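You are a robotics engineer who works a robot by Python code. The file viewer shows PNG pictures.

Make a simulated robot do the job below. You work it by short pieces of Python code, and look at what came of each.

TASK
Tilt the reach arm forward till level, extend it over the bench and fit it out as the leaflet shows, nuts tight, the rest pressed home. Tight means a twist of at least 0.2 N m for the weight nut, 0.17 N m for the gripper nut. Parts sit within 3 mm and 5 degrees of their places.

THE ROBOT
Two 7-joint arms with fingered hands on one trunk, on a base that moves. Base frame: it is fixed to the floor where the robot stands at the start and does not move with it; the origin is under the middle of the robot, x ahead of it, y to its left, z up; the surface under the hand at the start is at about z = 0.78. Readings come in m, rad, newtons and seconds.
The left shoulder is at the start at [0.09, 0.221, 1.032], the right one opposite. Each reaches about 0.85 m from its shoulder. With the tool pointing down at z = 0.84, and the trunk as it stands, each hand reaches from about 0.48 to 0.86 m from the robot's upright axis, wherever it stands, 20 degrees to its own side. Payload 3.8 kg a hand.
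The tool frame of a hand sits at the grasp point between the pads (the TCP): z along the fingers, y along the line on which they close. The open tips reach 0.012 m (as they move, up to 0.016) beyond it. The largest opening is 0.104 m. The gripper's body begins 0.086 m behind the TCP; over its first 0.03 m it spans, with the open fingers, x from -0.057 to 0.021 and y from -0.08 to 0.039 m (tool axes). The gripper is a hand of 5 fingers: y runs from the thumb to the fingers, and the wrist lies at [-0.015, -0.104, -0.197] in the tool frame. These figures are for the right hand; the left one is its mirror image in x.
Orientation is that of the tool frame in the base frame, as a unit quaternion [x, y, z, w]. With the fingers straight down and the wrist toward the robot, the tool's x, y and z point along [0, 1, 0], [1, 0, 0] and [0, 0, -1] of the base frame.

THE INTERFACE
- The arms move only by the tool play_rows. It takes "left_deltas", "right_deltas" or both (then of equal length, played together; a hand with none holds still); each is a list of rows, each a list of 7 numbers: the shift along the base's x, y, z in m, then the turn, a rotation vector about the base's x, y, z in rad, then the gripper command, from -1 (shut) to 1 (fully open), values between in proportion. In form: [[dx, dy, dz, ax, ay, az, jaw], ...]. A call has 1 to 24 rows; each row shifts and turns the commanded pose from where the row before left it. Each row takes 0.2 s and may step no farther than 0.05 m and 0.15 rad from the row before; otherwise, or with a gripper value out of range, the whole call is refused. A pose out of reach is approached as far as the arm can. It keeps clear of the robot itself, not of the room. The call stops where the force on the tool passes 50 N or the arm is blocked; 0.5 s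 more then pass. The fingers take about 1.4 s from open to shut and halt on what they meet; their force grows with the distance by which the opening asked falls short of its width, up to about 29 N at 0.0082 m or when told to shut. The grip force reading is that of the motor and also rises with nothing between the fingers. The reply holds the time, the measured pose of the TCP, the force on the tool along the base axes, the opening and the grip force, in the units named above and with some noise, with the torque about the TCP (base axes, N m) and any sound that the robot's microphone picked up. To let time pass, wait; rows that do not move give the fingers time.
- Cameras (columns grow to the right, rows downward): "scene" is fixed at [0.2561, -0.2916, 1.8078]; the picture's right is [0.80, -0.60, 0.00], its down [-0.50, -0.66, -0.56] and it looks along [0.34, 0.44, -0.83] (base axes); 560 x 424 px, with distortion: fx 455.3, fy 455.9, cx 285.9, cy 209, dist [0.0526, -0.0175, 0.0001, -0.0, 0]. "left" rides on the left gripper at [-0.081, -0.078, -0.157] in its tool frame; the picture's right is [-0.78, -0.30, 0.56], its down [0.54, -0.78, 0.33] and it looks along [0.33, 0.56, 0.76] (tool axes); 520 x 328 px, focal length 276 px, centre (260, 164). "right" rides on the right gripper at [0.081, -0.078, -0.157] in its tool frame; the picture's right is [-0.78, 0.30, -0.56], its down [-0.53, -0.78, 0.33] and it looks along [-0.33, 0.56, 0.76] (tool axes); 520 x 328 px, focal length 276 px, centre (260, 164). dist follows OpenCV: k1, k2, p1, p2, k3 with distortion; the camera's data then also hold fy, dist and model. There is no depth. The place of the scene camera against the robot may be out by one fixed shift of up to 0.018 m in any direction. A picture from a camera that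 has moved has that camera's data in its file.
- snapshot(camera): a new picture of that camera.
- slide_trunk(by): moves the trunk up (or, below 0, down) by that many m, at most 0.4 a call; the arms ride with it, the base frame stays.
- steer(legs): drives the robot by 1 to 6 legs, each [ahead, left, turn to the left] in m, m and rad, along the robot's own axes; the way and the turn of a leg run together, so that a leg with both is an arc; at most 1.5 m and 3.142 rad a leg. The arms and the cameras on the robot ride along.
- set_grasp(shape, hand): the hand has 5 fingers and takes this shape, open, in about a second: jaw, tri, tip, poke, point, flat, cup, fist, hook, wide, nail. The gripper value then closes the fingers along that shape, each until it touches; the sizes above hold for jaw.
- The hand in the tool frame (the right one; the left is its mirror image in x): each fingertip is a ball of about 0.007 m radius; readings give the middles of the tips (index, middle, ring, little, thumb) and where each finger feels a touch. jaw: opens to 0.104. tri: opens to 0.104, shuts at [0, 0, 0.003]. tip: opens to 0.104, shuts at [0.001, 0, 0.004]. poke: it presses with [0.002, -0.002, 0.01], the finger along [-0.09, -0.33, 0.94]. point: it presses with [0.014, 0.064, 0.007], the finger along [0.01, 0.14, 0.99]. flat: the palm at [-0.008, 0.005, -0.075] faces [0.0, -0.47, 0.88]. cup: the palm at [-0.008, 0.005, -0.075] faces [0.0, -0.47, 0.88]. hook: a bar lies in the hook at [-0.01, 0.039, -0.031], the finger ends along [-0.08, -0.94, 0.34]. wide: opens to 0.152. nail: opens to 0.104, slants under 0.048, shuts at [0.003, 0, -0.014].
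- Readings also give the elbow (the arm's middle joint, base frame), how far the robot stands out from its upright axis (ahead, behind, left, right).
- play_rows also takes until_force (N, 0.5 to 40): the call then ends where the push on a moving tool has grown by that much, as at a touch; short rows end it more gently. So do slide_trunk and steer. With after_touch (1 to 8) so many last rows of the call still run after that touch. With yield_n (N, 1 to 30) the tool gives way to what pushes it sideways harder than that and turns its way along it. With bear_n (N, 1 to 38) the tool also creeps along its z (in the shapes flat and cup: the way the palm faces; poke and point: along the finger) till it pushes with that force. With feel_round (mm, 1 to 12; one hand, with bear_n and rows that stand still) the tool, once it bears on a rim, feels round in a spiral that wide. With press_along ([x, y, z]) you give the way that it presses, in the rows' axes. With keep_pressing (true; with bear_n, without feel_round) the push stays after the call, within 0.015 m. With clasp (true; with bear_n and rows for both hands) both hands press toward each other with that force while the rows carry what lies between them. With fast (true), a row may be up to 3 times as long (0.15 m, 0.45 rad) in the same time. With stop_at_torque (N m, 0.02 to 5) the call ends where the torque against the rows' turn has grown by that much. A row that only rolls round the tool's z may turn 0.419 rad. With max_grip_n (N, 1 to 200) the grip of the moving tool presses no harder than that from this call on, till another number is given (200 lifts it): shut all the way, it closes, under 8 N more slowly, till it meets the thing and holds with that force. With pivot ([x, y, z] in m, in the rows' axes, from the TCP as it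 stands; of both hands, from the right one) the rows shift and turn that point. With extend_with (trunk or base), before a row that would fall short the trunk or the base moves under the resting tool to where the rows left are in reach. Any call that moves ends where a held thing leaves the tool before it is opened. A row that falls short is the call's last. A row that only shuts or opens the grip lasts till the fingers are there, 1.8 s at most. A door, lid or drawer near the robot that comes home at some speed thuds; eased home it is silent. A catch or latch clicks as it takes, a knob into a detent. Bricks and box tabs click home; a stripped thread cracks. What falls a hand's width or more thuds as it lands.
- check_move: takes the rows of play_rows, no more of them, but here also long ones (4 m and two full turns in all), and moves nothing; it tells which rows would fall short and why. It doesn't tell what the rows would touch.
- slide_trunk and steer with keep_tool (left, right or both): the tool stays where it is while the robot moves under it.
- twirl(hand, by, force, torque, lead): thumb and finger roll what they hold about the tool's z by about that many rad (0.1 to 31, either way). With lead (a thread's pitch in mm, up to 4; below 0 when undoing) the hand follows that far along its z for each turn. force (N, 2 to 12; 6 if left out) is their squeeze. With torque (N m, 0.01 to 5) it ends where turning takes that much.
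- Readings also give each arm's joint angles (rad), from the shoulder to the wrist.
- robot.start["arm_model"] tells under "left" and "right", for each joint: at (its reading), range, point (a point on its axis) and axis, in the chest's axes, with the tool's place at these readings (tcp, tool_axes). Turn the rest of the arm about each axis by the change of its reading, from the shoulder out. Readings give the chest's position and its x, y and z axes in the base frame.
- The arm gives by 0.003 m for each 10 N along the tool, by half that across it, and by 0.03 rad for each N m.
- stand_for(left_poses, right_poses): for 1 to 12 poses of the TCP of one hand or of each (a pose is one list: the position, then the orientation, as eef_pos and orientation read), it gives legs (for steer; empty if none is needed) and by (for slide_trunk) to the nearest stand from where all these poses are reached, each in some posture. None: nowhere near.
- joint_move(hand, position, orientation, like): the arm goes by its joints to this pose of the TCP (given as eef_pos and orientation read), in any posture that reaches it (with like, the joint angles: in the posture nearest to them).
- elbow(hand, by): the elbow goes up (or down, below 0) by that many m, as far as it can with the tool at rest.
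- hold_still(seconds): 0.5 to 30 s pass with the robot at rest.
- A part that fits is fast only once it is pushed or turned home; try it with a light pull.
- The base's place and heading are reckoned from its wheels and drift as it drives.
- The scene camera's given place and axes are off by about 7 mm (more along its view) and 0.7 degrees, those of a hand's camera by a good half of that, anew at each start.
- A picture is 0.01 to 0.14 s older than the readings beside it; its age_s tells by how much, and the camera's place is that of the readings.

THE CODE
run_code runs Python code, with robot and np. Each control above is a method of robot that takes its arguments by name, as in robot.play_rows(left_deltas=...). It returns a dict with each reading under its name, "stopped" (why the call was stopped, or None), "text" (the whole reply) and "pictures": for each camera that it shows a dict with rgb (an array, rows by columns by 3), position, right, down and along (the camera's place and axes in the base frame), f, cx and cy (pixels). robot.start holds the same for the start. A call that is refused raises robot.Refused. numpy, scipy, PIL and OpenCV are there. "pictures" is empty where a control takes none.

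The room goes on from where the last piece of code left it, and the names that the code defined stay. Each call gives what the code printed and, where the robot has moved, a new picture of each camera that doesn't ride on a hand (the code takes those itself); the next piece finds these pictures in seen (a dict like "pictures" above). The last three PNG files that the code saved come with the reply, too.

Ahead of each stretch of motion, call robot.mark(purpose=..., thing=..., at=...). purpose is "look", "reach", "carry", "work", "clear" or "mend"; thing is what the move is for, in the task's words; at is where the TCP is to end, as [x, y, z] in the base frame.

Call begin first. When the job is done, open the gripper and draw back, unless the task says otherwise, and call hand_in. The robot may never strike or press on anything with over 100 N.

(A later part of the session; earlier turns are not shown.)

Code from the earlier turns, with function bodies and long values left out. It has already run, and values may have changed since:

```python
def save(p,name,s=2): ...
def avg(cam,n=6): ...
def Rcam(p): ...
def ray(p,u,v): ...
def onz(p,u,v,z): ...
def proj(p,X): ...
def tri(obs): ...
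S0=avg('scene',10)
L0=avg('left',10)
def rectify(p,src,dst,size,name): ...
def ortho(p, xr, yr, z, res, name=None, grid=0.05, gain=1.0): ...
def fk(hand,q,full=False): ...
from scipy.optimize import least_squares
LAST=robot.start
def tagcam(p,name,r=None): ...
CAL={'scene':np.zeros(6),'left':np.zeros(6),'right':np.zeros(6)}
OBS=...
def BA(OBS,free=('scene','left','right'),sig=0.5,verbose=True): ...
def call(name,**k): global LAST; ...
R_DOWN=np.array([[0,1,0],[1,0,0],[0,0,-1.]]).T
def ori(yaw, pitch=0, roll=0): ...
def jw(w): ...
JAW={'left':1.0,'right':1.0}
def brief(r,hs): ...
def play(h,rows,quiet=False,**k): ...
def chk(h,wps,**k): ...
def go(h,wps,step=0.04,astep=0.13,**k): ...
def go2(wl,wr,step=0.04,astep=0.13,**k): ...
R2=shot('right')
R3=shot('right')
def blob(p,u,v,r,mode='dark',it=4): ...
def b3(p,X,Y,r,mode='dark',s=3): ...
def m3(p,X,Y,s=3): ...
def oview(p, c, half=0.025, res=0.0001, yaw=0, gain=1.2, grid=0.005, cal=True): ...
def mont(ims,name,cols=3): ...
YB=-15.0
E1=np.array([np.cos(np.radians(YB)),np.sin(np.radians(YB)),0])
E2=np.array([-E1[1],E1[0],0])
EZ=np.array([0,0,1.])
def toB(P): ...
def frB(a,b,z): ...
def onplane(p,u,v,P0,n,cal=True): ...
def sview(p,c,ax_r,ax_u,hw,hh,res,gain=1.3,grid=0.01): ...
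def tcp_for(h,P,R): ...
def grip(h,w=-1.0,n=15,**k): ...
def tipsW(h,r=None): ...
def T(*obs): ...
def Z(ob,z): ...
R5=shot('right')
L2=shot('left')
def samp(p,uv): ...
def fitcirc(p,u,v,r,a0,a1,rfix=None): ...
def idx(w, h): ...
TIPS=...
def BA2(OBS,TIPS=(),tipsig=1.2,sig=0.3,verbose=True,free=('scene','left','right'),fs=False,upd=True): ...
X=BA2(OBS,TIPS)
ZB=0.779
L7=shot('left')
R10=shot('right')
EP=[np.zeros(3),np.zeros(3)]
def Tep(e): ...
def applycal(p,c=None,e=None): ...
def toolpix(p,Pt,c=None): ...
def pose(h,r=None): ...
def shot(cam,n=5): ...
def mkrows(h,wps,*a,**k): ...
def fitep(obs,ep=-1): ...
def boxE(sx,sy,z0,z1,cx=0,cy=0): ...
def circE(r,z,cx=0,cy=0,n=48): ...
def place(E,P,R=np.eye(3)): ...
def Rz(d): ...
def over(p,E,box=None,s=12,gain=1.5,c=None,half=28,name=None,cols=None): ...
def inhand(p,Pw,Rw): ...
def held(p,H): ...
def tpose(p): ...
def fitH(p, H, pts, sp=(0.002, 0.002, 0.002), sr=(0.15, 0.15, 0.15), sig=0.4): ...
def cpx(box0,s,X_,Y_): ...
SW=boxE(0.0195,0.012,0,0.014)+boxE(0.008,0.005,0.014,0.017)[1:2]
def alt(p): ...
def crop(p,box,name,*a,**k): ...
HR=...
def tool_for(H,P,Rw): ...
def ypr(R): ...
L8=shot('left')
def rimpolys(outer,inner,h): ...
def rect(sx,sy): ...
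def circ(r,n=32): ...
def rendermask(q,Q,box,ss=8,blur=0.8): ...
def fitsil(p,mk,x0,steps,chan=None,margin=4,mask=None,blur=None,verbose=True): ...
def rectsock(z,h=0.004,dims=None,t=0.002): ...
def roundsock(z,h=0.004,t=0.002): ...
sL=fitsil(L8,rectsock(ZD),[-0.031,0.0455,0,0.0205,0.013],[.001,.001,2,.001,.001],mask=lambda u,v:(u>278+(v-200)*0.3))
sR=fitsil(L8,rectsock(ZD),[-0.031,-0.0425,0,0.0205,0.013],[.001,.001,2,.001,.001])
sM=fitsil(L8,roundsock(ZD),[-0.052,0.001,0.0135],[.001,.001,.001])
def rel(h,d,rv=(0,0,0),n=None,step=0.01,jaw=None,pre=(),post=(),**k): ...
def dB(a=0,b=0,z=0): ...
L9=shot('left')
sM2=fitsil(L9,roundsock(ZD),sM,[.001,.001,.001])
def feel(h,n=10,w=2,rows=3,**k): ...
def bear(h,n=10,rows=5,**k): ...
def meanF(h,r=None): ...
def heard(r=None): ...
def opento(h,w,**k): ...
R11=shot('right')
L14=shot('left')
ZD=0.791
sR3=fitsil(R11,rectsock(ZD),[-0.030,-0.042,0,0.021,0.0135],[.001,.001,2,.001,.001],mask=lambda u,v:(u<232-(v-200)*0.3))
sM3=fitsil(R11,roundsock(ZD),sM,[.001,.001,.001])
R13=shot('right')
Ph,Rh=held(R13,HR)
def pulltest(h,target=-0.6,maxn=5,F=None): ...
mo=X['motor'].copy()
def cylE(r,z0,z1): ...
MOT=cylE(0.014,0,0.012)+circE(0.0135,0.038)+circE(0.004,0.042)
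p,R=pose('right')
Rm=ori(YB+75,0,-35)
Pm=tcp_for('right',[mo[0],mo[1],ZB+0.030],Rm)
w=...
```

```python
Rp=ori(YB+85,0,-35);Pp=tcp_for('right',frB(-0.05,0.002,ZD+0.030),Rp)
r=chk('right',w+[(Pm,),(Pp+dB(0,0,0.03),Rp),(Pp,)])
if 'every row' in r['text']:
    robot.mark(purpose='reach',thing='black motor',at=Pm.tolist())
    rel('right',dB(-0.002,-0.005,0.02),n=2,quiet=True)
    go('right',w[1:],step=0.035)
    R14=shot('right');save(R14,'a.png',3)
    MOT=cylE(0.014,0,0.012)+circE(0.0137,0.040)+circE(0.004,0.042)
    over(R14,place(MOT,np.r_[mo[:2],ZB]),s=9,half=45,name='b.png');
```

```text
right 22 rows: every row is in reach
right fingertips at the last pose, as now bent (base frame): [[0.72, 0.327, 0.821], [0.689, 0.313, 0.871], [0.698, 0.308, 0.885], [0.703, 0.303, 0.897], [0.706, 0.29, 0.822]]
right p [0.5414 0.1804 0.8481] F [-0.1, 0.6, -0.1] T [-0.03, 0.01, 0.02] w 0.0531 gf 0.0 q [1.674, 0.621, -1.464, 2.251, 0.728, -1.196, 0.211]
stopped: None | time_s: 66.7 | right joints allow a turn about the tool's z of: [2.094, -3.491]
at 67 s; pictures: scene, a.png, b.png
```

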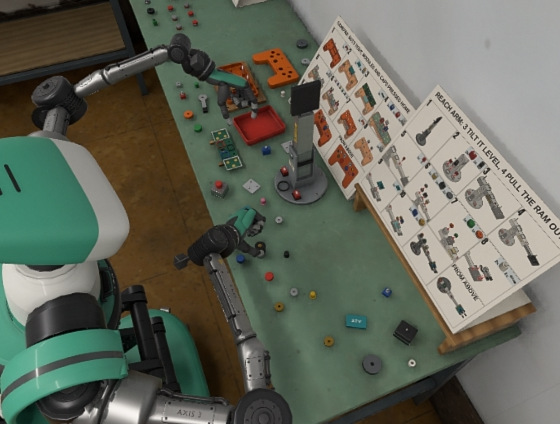

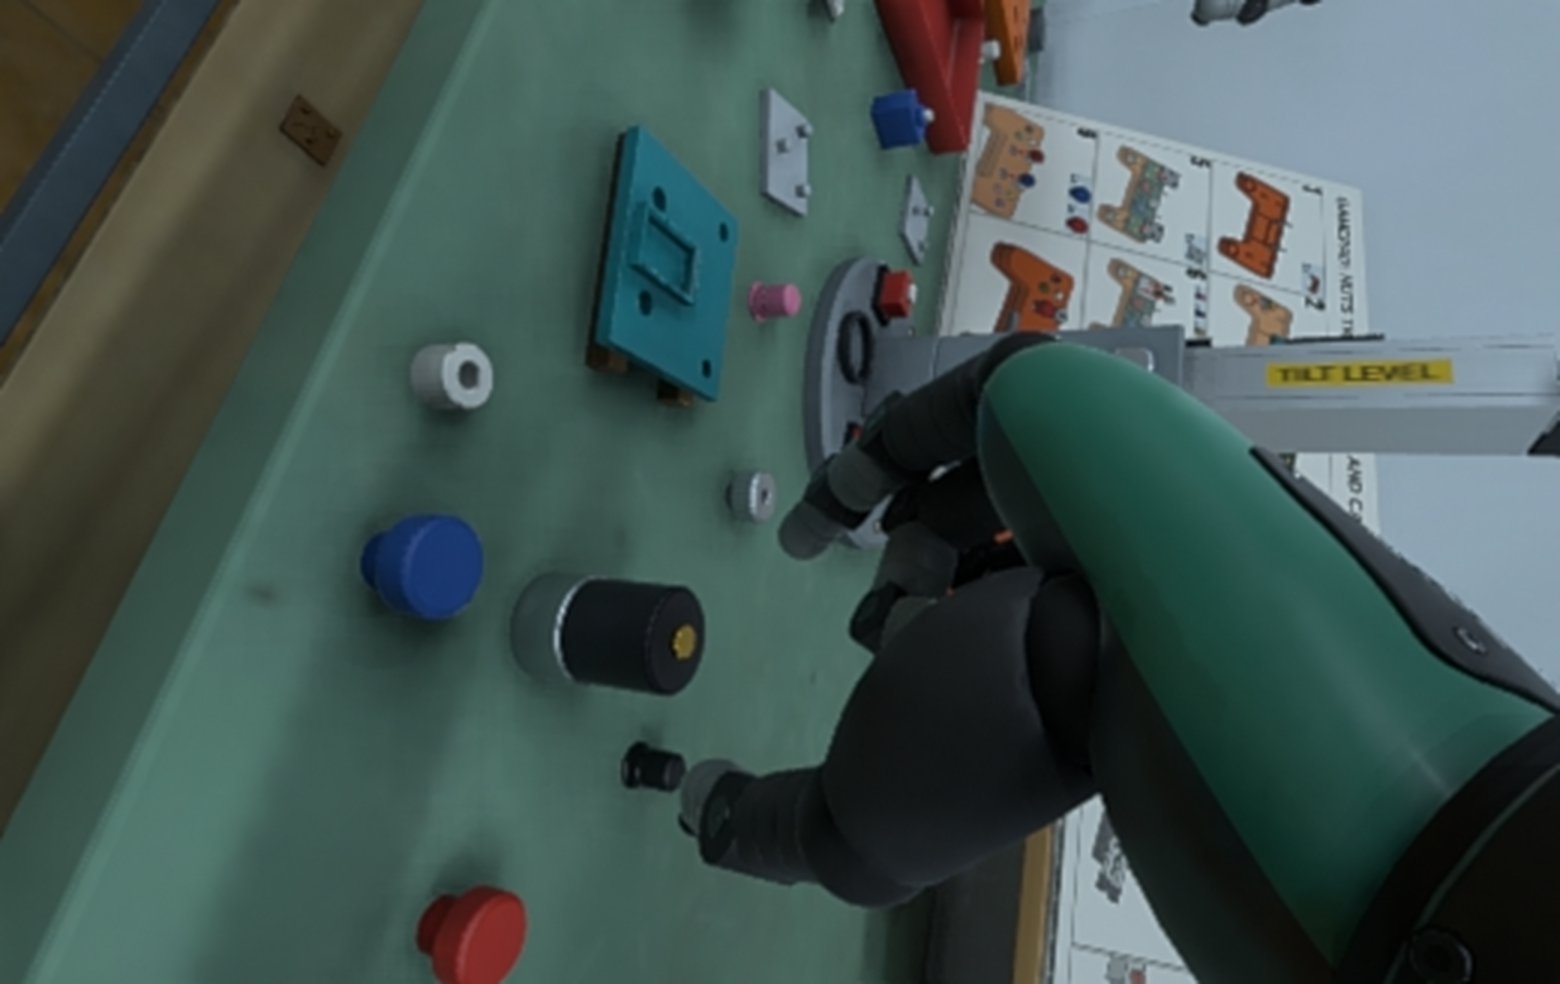

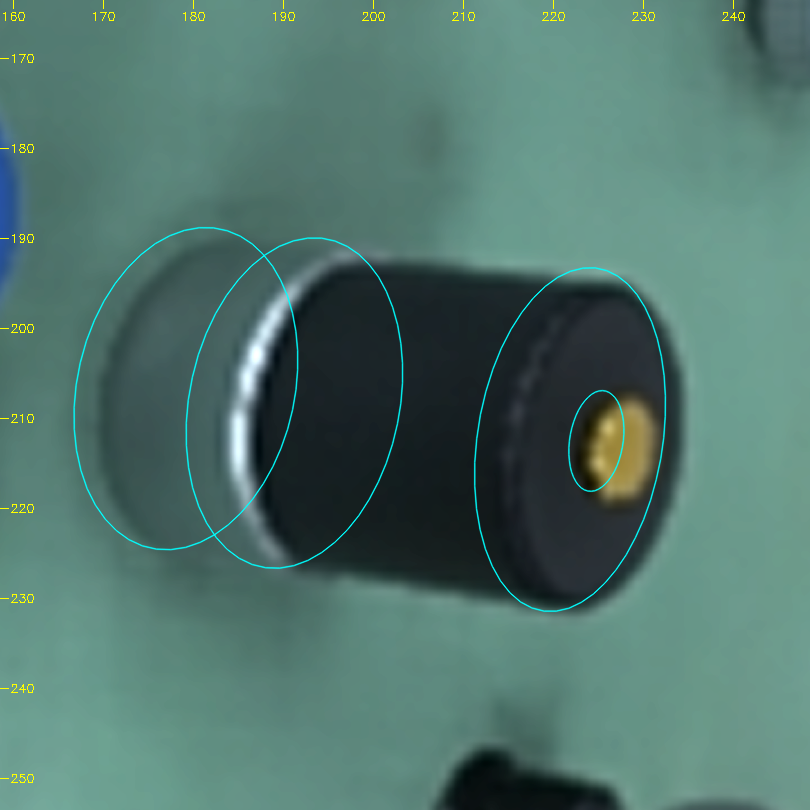

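```python
def BA3(OBS,TIPS=(),tipsig=1.2,sig=0.3,free=('scene','left','right'),upd=True,zfix={},show=()):
    names=list(OBS); X0=np.array([tri([(applycal(p),u,v) for p,u,v in OBS[n]])[0] for n in names])
    pics={}
    for n in names:
        for p,u,v in OBS[n]: pics.setdefault(id(p),(p,[],[]));pics[id(p)][1].append(names.index(n));pics[id(p)][2].append((u,v))
    pics=list(pics.values());nc=len(free);npn=len(pics);ne=len(EP)-1
    x0=np.r_[np.concatenate([CAL[c] for c in free]),np.zeros(6*npn),X0.ravel(),np.concatenate(EP[1:])]
    def res(x,det=False):
        cal=dict(CAL)
        for i,c in enumerate(free): cal[c]=x[6*i:6*i+6]
        D=x[6*nc:6*nc+6*npn].reshape(-1,6);Xx=x[6*nc+6*npn:-3*ne].reshape(-1,3);E=np.r_[np.zeros(3),x[-3*ne:]].reshape(-1,3);r=[]
        for k,(p,ii,uv) in enumerate(pics):
            q=applycal(p,cal[p['cam']]+D[k]*(p['cam']!='scene'),E[p.get('ep',0)])
            e=(proj(q,Xx[ii])-np.array(uv))
            if det:
                for i,ee in zip(ii,e):
                    if np.abs(ee).max()>1: print('  big',names[i],p['cam'],k,np.round(ee,1))
            r.append((e/sig).ravel());r.append(D[k]/np.array([.0006]*3+[.001]*3))
        for p,t,u,v in TIPS: r.append((toolpix(p,t,cal[p['cam']])-[u,v])/tipsig)
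        for c in free: r.append(cal[c]/np.array([.009,.009,.012,.008,.008,.008] if c=='scene' else [.003,.003,.004,.005,.005,.005]))
        r.append(x[-3*ne:]/0.02)
        for n,z in zfix.items(): r.append([(Xx[names.index(n)][2]-z)/0.0004])
        return np.concatenate(r)
    o=least_squares(res,x0,loss='soft_l1',f_scale=2,x_scale=0.001,max_nfev=25);res(o.x,True)
    cov=np.sqrt(np.diag(np.linalg.inv(o.jac.T@o.jac)))
    for i,c in enumerate(free): print(c,np.round(o.x[6*i:6*i+6],4),'+-',np.round(cov[6*i:6*i+6],4))
    print('cost',o.cost,'ep',np.round(o.x[-3*ne:],4))
    if upd:
        for i,c in enumerate(free): CAL[c]=o.x[6*i:6*i+6].copy()
        for i in range(ne): EP[i+1]=o.x[-3*ne:].reshape(-1,3)[i].copy()
    Xx=dict(zip(names,o.x[6*nc+6*npn:-3*ne].reshape(-1,3)))
    for n in show: print(n,np.round(toB(Xx[n]),4))
    return Xx
def sockpix(p,x,z): return (p,*proj(applycal(p),frB(x[0],x[1],z)))
OBS['sockR']+=[sockpix(L8,sR,0.792),sockpix(R11,sR3,0.793),m3(L7,899,423)]
OBS['sockL']+=[sockpix(L8,sL,0.792)]
OBS['sockM']+=[sockpix(L8,sM,0.792),sockpix(L9,sM2,0.792),sockpix(R11,sM3,0.793),m3(L7,826,485),m3(R14,856,348)]
OBS['screwR']+=[m3(L7,886,342),m3(R11,729,470)]
OBS['screwL']=[m3(L8,792,480),m3(R11,329,304),m3(L7,668,405),(L0,305.5,81.3)]
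OBS['sp']+=[b3(L7,1076,513,3.5),b3(R10,52,91,3),b3(R14,765,495,3),b3(L9,999,516,6,s=2),b3(L14,909,389,3.5,s=2)]
OBS['motor']+=[b3(L7,1382,580,7,'yellow'),(R14,228.0,213.5)]
OBS['wsp']=[blob(S0,232.6,246.3,2),b3(L2,766,928,3.5),b3(L7,1351,802,4),b3(R14,469,375,6)]
OBS['brass1']+=[b3(R10,319,503,4,'darkR')];OBS['brass2']+=[b3(R10,657,537,3.5,'darkR')];OBS['grey']+=[b3(R10,361,403,3.5)];OBS['step']+=[b3(R10,894,356,3,'bright')];OBS['spot']+=[b3(R10,545,659,7)]
OBS['servo']+=[b3(L8,539,784,6,'white'),b3(L14,521,424,4,'white',s=2),b3(R14,928,116,3,'white')]
OBS['swL']=[blob(R11,86,147.8,10,'white'),b3(L14,654,351,6,'white',s=2)]
for n,(a,b,c) in {'plA':((1103,641),(948,484),(706,368)),'plB':((1010,703),(892,528),(726,231)),'plC':((1094,774),(962,581),(659,199)),'plD':((1156,728),(1001,549),(645,303))}.items():
    OBS[n]=[b3(L7,*a,4.5,'dark'),b3(L14,*b,4.5,'dark',s=2),b3(R14,*c,4.5,'dark')]
OBS['pin']+=[b3(L7,826,907,13,'red')]
X=BA3(OBS,TIPS,zfix={'spot':0.779},show=['sockL','sockR','sockM','motor','swL','wsp','plA','plB','plC','plD','pin','servo','spot','screwL','screwR'])
print(toB(tpose(R14)[0]),toB(pose('right')[0]),toB(Pm))
```

```text
scene [0.0099 0.0127 0.0076 0.0062 0.0003 0.0025] +- [0.0041 0.0025 0.0017 0.0021 0.0035 0.002 ]
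left [-0.0024  0.0002 -0.0066 -0.0012  0.012  -0.0015] +- [0.0007 0.0007 0.0007 0.0018 0.0017 0.0014]
right [ 0.0007  0.0001  0.0013 -0.0022 -0.0026  0.0055] +- [0.0004 0.0005 0.0007 0.0015 0.0012 0.0012]
cost 48.76580273155276 ep [-0.0005 -0.0024 -0.0031]
sockL [-0.0292  0.0446  0.7936]
sockR [-0.0295 -0.0431  0.7937]
sockM [-0.0499  0.001   0.7937]
motor [-0.1799 -0.1666  0.8229]
swL [-0.0299  0.0453  0.8097]
wsp [-0.2387 -0.1264  0.7898]
plA [-0.1583 -0.076   0.793 ]
plB [-0.1691 -0.0313  0.793 ]
plC [-0.2025 -0.0472  0.7933]
plD [-0.1953 -0.0769  0.7933]
pin [-0.2155  0.0587  0.8138]
servo [-0.0474  0.1421  0.8063]
spot [-0.187  -0.4268  0.7793]
screwL [0.0223 0.0586 0.7947]
screwR [ 0.0243 -0.0575  0.7915]
[-0.18071477 -0.1653757   0.8479865 ] [-0.18154233 -0.16516054  0.8481    ] [-0.18152431 -0.16542685  0.81232589]
at 67 s; pictures: none, as the robot has not moved
```

```python
mo=X['motor'].copy();ZB=0.7793;ZD=0.7915
Pm=tcp_for('right',[mo[0],mo[1],0.811],Rm)
go('right',[(Pm,Rm,jw(0.044))],step=0.014)
R15=shot('right',3)
MOT=cylE(0.014,0,0.015)+circE(0.0137,0.042)+circE(0.004,0.044)
o=blob(R15,*proj(applycal(R15),mo),9,'yellow');e=np.array(o[1:])-proj(applycal(R15),mo);print(e)
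if np.abs(e).max()<4: grip('right',n=12)
R16=shot('right');print(LAST['right_fingertips'])
mont([over(p,place(MOT,np.r_[mo[:2],ZB]),s=8,half=50) for p in (R15,R16)],'a.png')
```

```text
right p [0.5418 0.1768 0.814 ] F [0.0, -1.1, 0.0] T [0.02, 0.04, 0.01] w 0.0427 gf 0.0 q [1.618, 0.637, -1.529, 2.238, 0.628, -1.134, 0.232]
stopped: None | time_s: 68.0 | right joints allow a turn about the tool's z of: [2.269, -3.665]
[0.48635315 1.24562758]
right p [0.5419 0.1769 0.8141] F [0.7, -0.7, 0.7] T [-0.03, 0.0, -0.02] w 0.0221 gf 11.6 q [1.62, 0.637, -1.529, 2.238, 0.628, -1.134, 0.232]
stopped: None | time_s: 69.9 | left_mean force: [-0.04, -0.07, -0.26] | right_mean force: [0.08, -0.08, -0.1] | right_touch: [[0.0007, 0.0131, 0.0024], -, -, -, [0.0008, -0.0138, 0.0016]] | right joints allow a turn about the tool's z of: [2.269, -3.665]
[[-0.0002, 0.0172, 0.0034], [-0.0074, -0.0025, -0.0537], [-0.0245, -0.0075, -0.0622], [-0.0365, -0.0076, -0.0669], [-0.0004, -0.0187, 0.0029]]
at 70 s; pictures: scene, a.png
```

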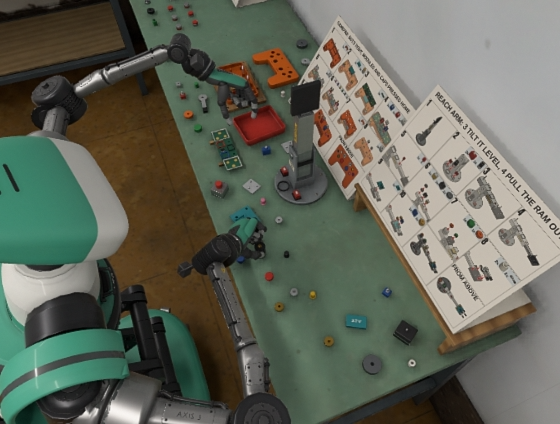

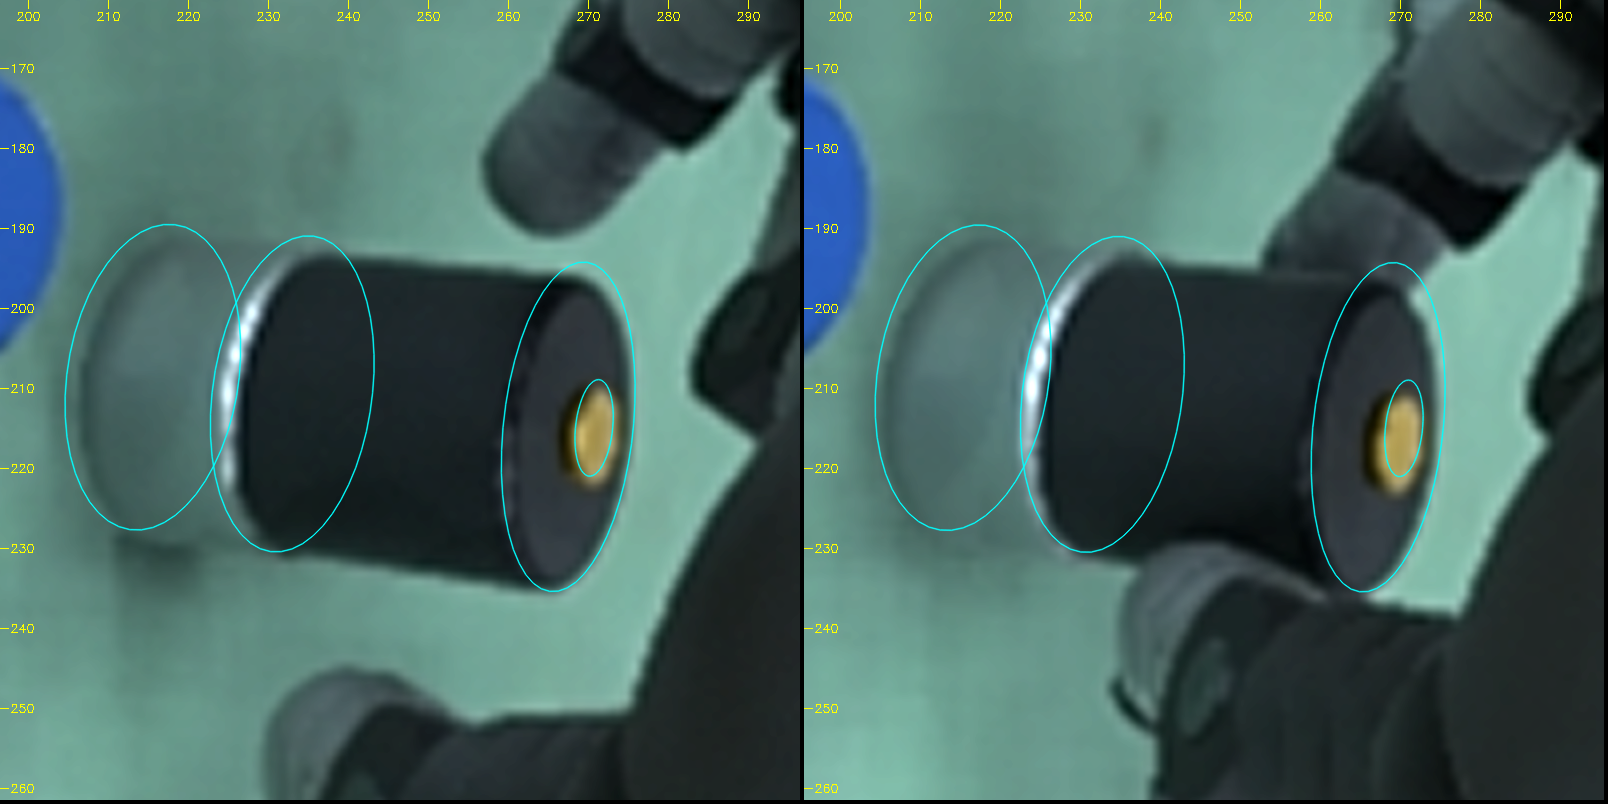

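```python
HM=inhand(R16,np.r_[mo[:2],ZB],np.eye(3))
HM=fitH(R16,HM,[((0,0,0.044),269.8,217.0)],sp=(.001,.001,.001),sr=(.005,.005,.005))
print(HM[0]+HM[1]@[0,0,0.0317])
Pt,Rt=tool_for(HM,frB(-0.0505,0.001,ZD+0.010),Rz(10))
robot.mark(purpose='carry',thing='black motor to the round socket',at=(Pt-[0,0,0.01]).tolist())
p,R=pose('right')
go('right',[(p+dB(0.004,0.004,0.036),),(Pt+dB(-0.025,-0.015,0.016),Rt),(Pt,)],step=0.03)
R17=shot('right');L15=shot('left');save(R17,'a.png',2)
Ph,Rh=held(R17,HM);print(toB(Ph),ypr(Rh@R_DOWN))
RS=circE(0.0146,0.004)+circE(0.0166,0.004)
mont([over(p,place(MOT,Ph,Rh)+place(RS,frB(-0.05,0.001,ZD)),s=s_,half=h_) for p,s_,h_ in ((R17,8,55),(L15,14,32))],'b.png')
```

```text
dH mm [-0.2 -1.2 -0.3] deg [ 0.1 -0.   0. ] res [ 0.  -0.1]
[0.00147902 0.00010836 0.00301266]
right p [0.7105 0.3067 0.8363] F [0.7, 0.9, -0.7] T [0.0, -0.02, 0.01] w 0.022 gf 12.5 q [1.705, 0.028, -1.47, 1.323, 0.958, -0.876, -0.257]
stopped: None | time_s: 72.4 | right_touch: [[0.0006, 0.0132, 0.0029], -, -, -, [0.0012, -0.0144, 0.0018]] | right joints allow a turn about the tool's z of: [1.92, -0.873]
[-0.05057007  0.00120572  0.80243929] [24.8 -0.  -0.2]
at 72 s; pictures: scene, a.png, b.png
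```

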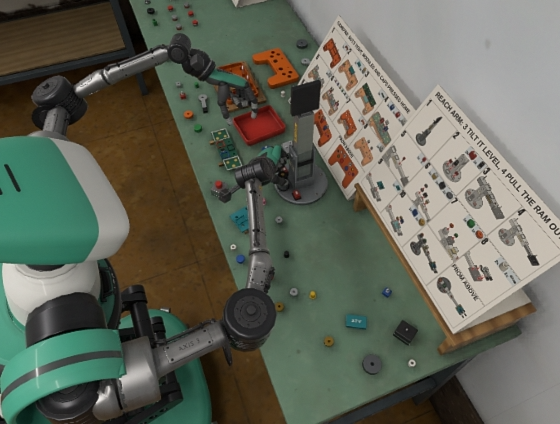

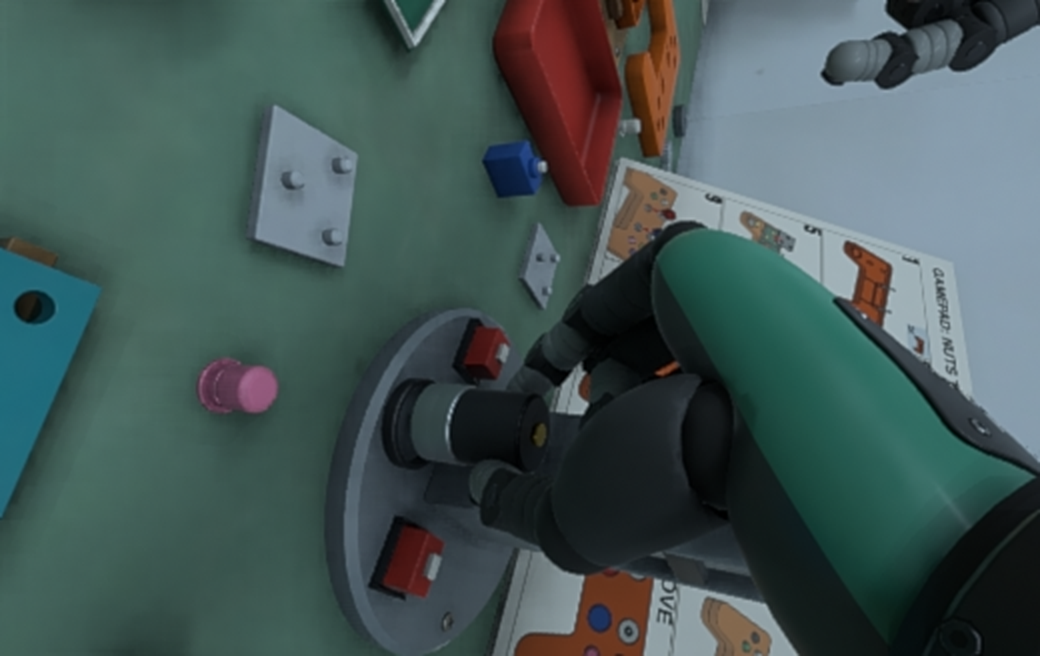

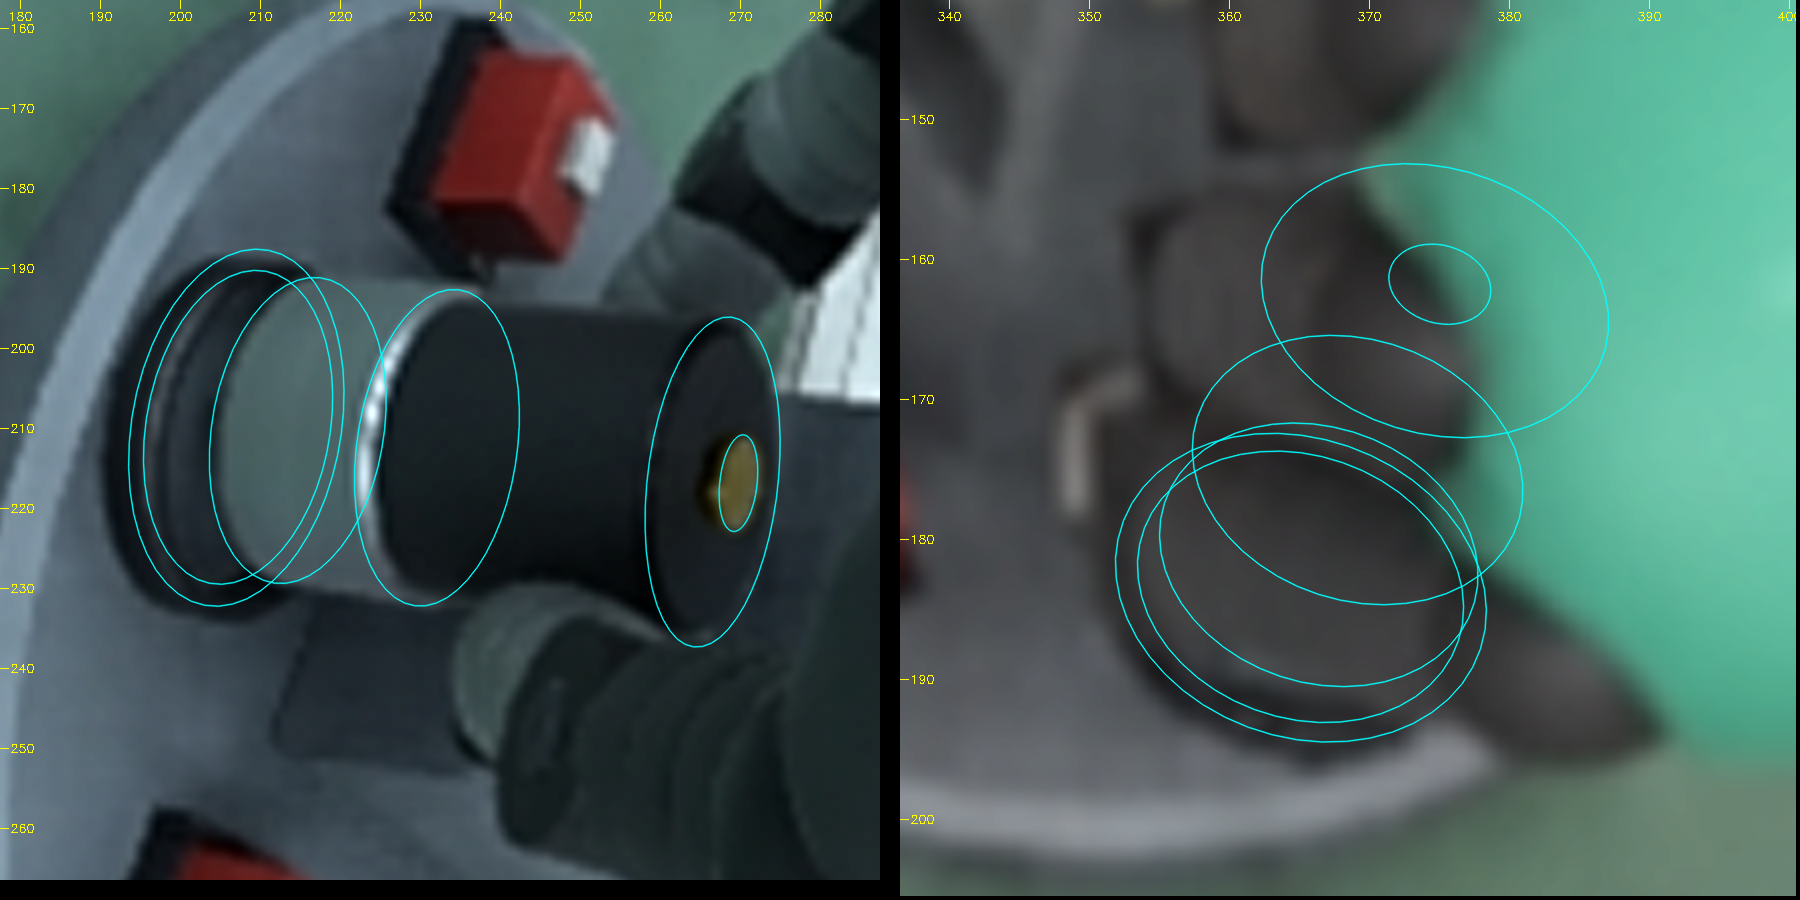

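```python
robot.mark(purpose='work',thing='press the black motor into the round socket',at=(pose('right')[0]+[0,0,-0.010]).tolist())
rel('right',dB(0.0005,-0.0007,-0.0045),n=2,quiet=True)
feel('right',12,2,max_grip_n=16)
R18=shot('right');Ph,Rh=held(R18,HM);print(toB(Ph))
over(R18,place(MOT,Ph,Rh)+place(RS,frB(-0.05,0.001,ZD)),s=9,half=55,name='b.png');
```

```text
right p [0.712  0.3067 0.8256] F [1.1, -3.0, 2.8] T [-0.02, 0.02, -0.01] w 0.0201 gf 16.5 q [1.693, 0.044, -1.491, 1.335, 0.929, -0.826, -0.225]
stopped: stopped in row 3 (right hand): it sank and bears again, or is held from two sides; the commanded pose is now the measured one | time_s: 75.3 | left_mean force: [0.29, 0.1, -0.29] | right_mean force: [0.57, -1.34, 4.76] | right_touch: [[0.0017, 0.0118, 0.0039], -, -, -, [0.0008, -0.0139, 0.0018]] | right joints allow a turn about the tool's z of: [1.92, -1.047] | the right tool went since the first touch: [0.0011, -0.0007, -0.0002] | heard: snap | stopped in row 3 (right hand): it sank and bears again, or is held from two sides; the commanded pose is now the measured one
[-0.04801701  0.00239576  0.792598  ]
at 75 s; pictures: scene, b.png
```

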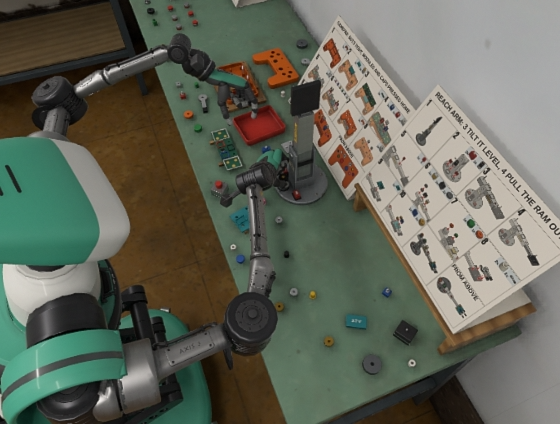

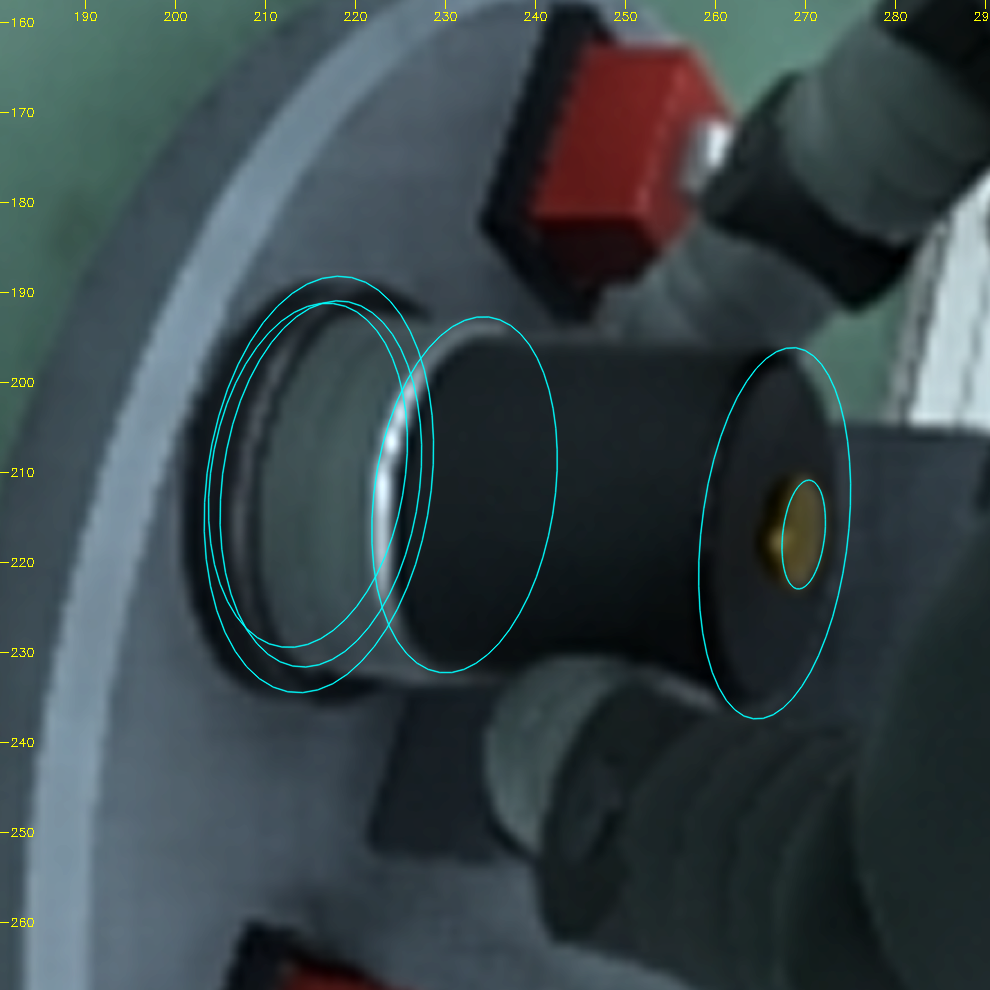

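```python
robot.mark(purpose='work',thing='try the black motor with a light pull',at=(pose('right')[0]+[0,0,0.001]).tolist())
pulltest('right')
hg=T(m3(L8,1184,242),m3(L9,694,189,2),m3(R11,481,168),m3(L14,759,221,2),m3(L7,795,254))
T(m3(L8,822,404),m3(R11,274,189),m3(L14,628,278,2))
mont([sview(L14,frB(0,0.017,0.93),-E1,EZ,0.05,0.11,0.00025,gain=1.6),sview(L14,frB(-0.019,0.0,0.93),-E2,EZ,0.05,0.11,0.00025,gain=1.6),sview(R14,frB(-0.019,0,1.0),-E2,EZ,0.05,0.11,0.00025,gain=1.3)],'a.png')
```

```text
0.0013 [0.7123, 0.3092, 0.8258] [ 0.95 -1.78  2.98] [1.1, -1.8, 3.2] 16.2 []
0.0027 [0.7119, 0.3092, 0.8266] [ 1.82 -2.74 -0.16] [2.3, -2.4, 0.7] 15.7 []
0.0031 [0.7122, 0.3091, 0.8259] [ 0.8  -2.44 -0.69] [0.8, -1.5, -0.9] 15.6 []
[0.7301 0.3015 0.9112] [-0.0309  0.0012  0.9112] [[1.3, -2.9], [-2.6, 0.0], [-0.6, 1.1], [-0.0, 0.9], [0.5, -0.1]]
[0.7747 0.3435 0.8536] [0.0013 0.0533 0.8536] [[-0.3, -0.3], [-0.1, 0.3], [0.1, 0.0]]
at 77 s; pictures: scene, a.png
```

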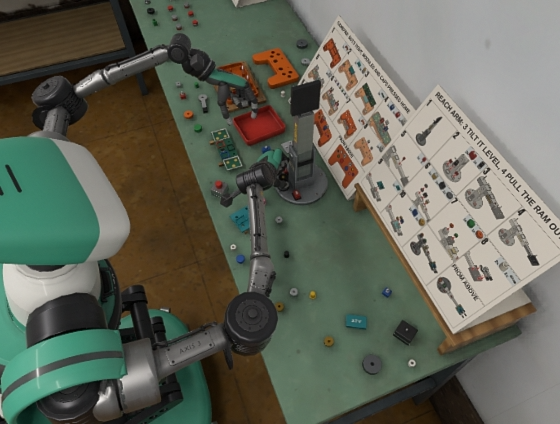

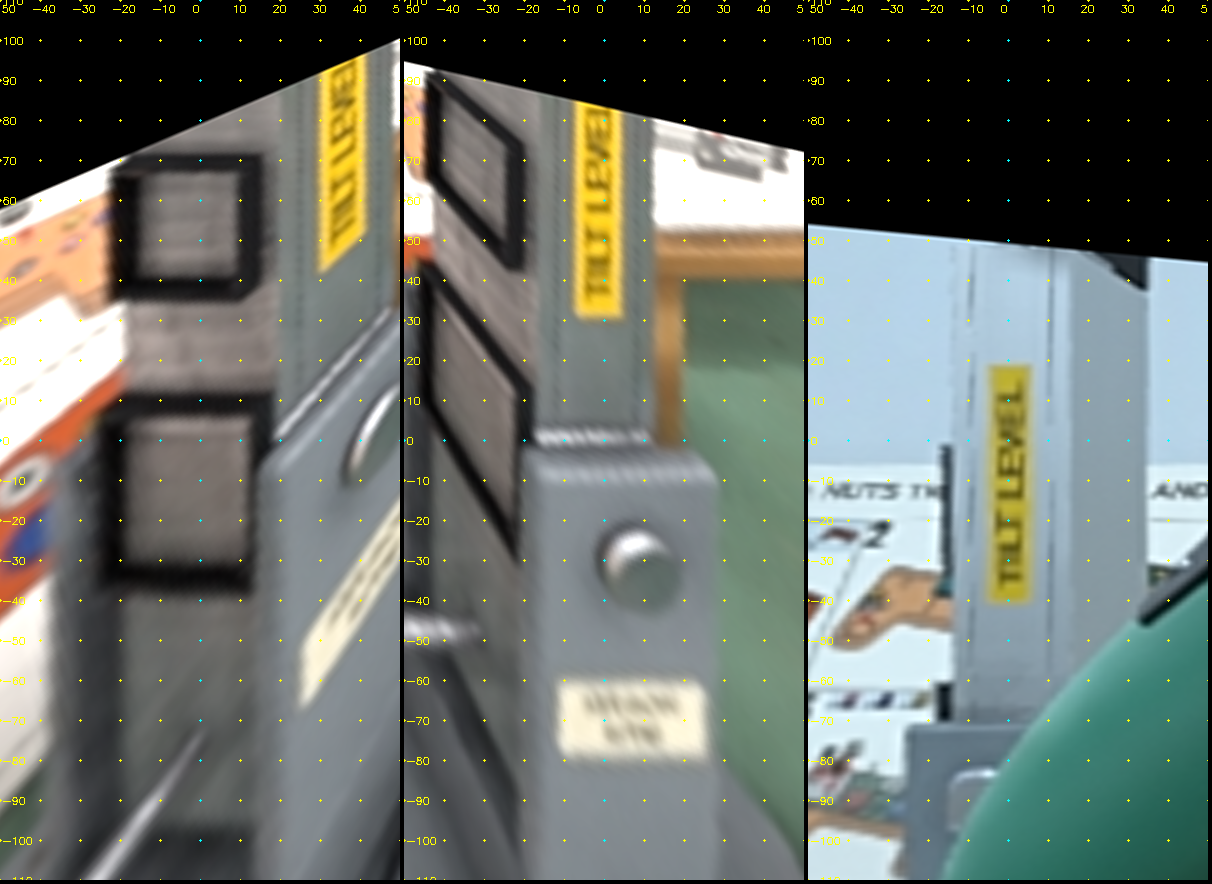

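```python
robot.mark(purpose='clear',thing='black motor',at=frB(-0.12,-0.33,1.0).tolist())
opento('right',0.042,quiet=True);print(heard())
rel('right',dB(-0.016,-0.002,0.026),n=2,quiet=True);print(heard())
p,R=pose('right')
wr=[(p+dB(-0.04,-0.05,0.04),),(frB(-0.13,-0.22,0.96),ori(YB+40,0,-15),jw(0.07)),(frB(-0.11,-0.33,1.0),ori(YB+5,0,0),jw(0.095))]
Rt=ori(YB,0,-85);Pg=tcp_for('left',frB(0.002,0.001,1.03),Rt)
wl=[(Pg+dB(-0.01,0.10,-0.005),ori(YB,0,-75),jw(0.07)),(Pg+dB(0,0.05,0.004),Rt)]
chk('right',wr);r=chk('left',wl+[(Pg,)])
robot.mark(purpose='reach',thing='reach arm',at=Pg.tolist())
if 'every row' in r['text']:
    go2(wl,wr)
    L16=shot('left');R19=shot('right');S5=shot('scene');save(L16,'a.png',3);save(R19,'b.png',3);crop(S5,(200,40,400,240),'c.png',6)
```

```text
[]
[]
right 15 rows: every row is in reach
right fingertips at the last pose, as now bent (base frame): [[0.597, 0.0, 0.997], [0.564, -0.004, 1.049], [0.558, -0.019, 1.056], [0.555, -0.031, 1.062], [0.541, 0.009, 0.998]]
left 10 rows: every row is in reach
left fingertips at the last pose, as now bent (base frame): [[0.792, 0.287, 1.028], [0.771, 0.346, 1.025], [0.77, 0.356, 1.008], [0.771, 0.363, 0.998], [0.73, 0.304, 1.028]]
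left p [0.7751 0.3437 1.0328] F [0.5, 0.5, -0.5] T [0.0, 0.0, -0.04] w 0.0733 gf 0.1 q [1.068, 0.785, -0.201, 1.346, 1.976, -1.072, 0.555]
right p [0.5682 0.0022 1.0018] F [0.7, -1.1, 0.7] T [-0.02, -0.01, 0.02] w 0.0958 gf 0.1 q [1.866, 0.805, -1.075, 1.937, 1.208, -1.677, 0.927]
stopped: None | time_s: 83.3 | left joints allow a turn about the tool's z of: [1.222, -1.571] | right joints allow a turn about the tool's z of: [2.269, -2.443]
at 83 s; pictures: scene, a.png, b.png, c.png
```

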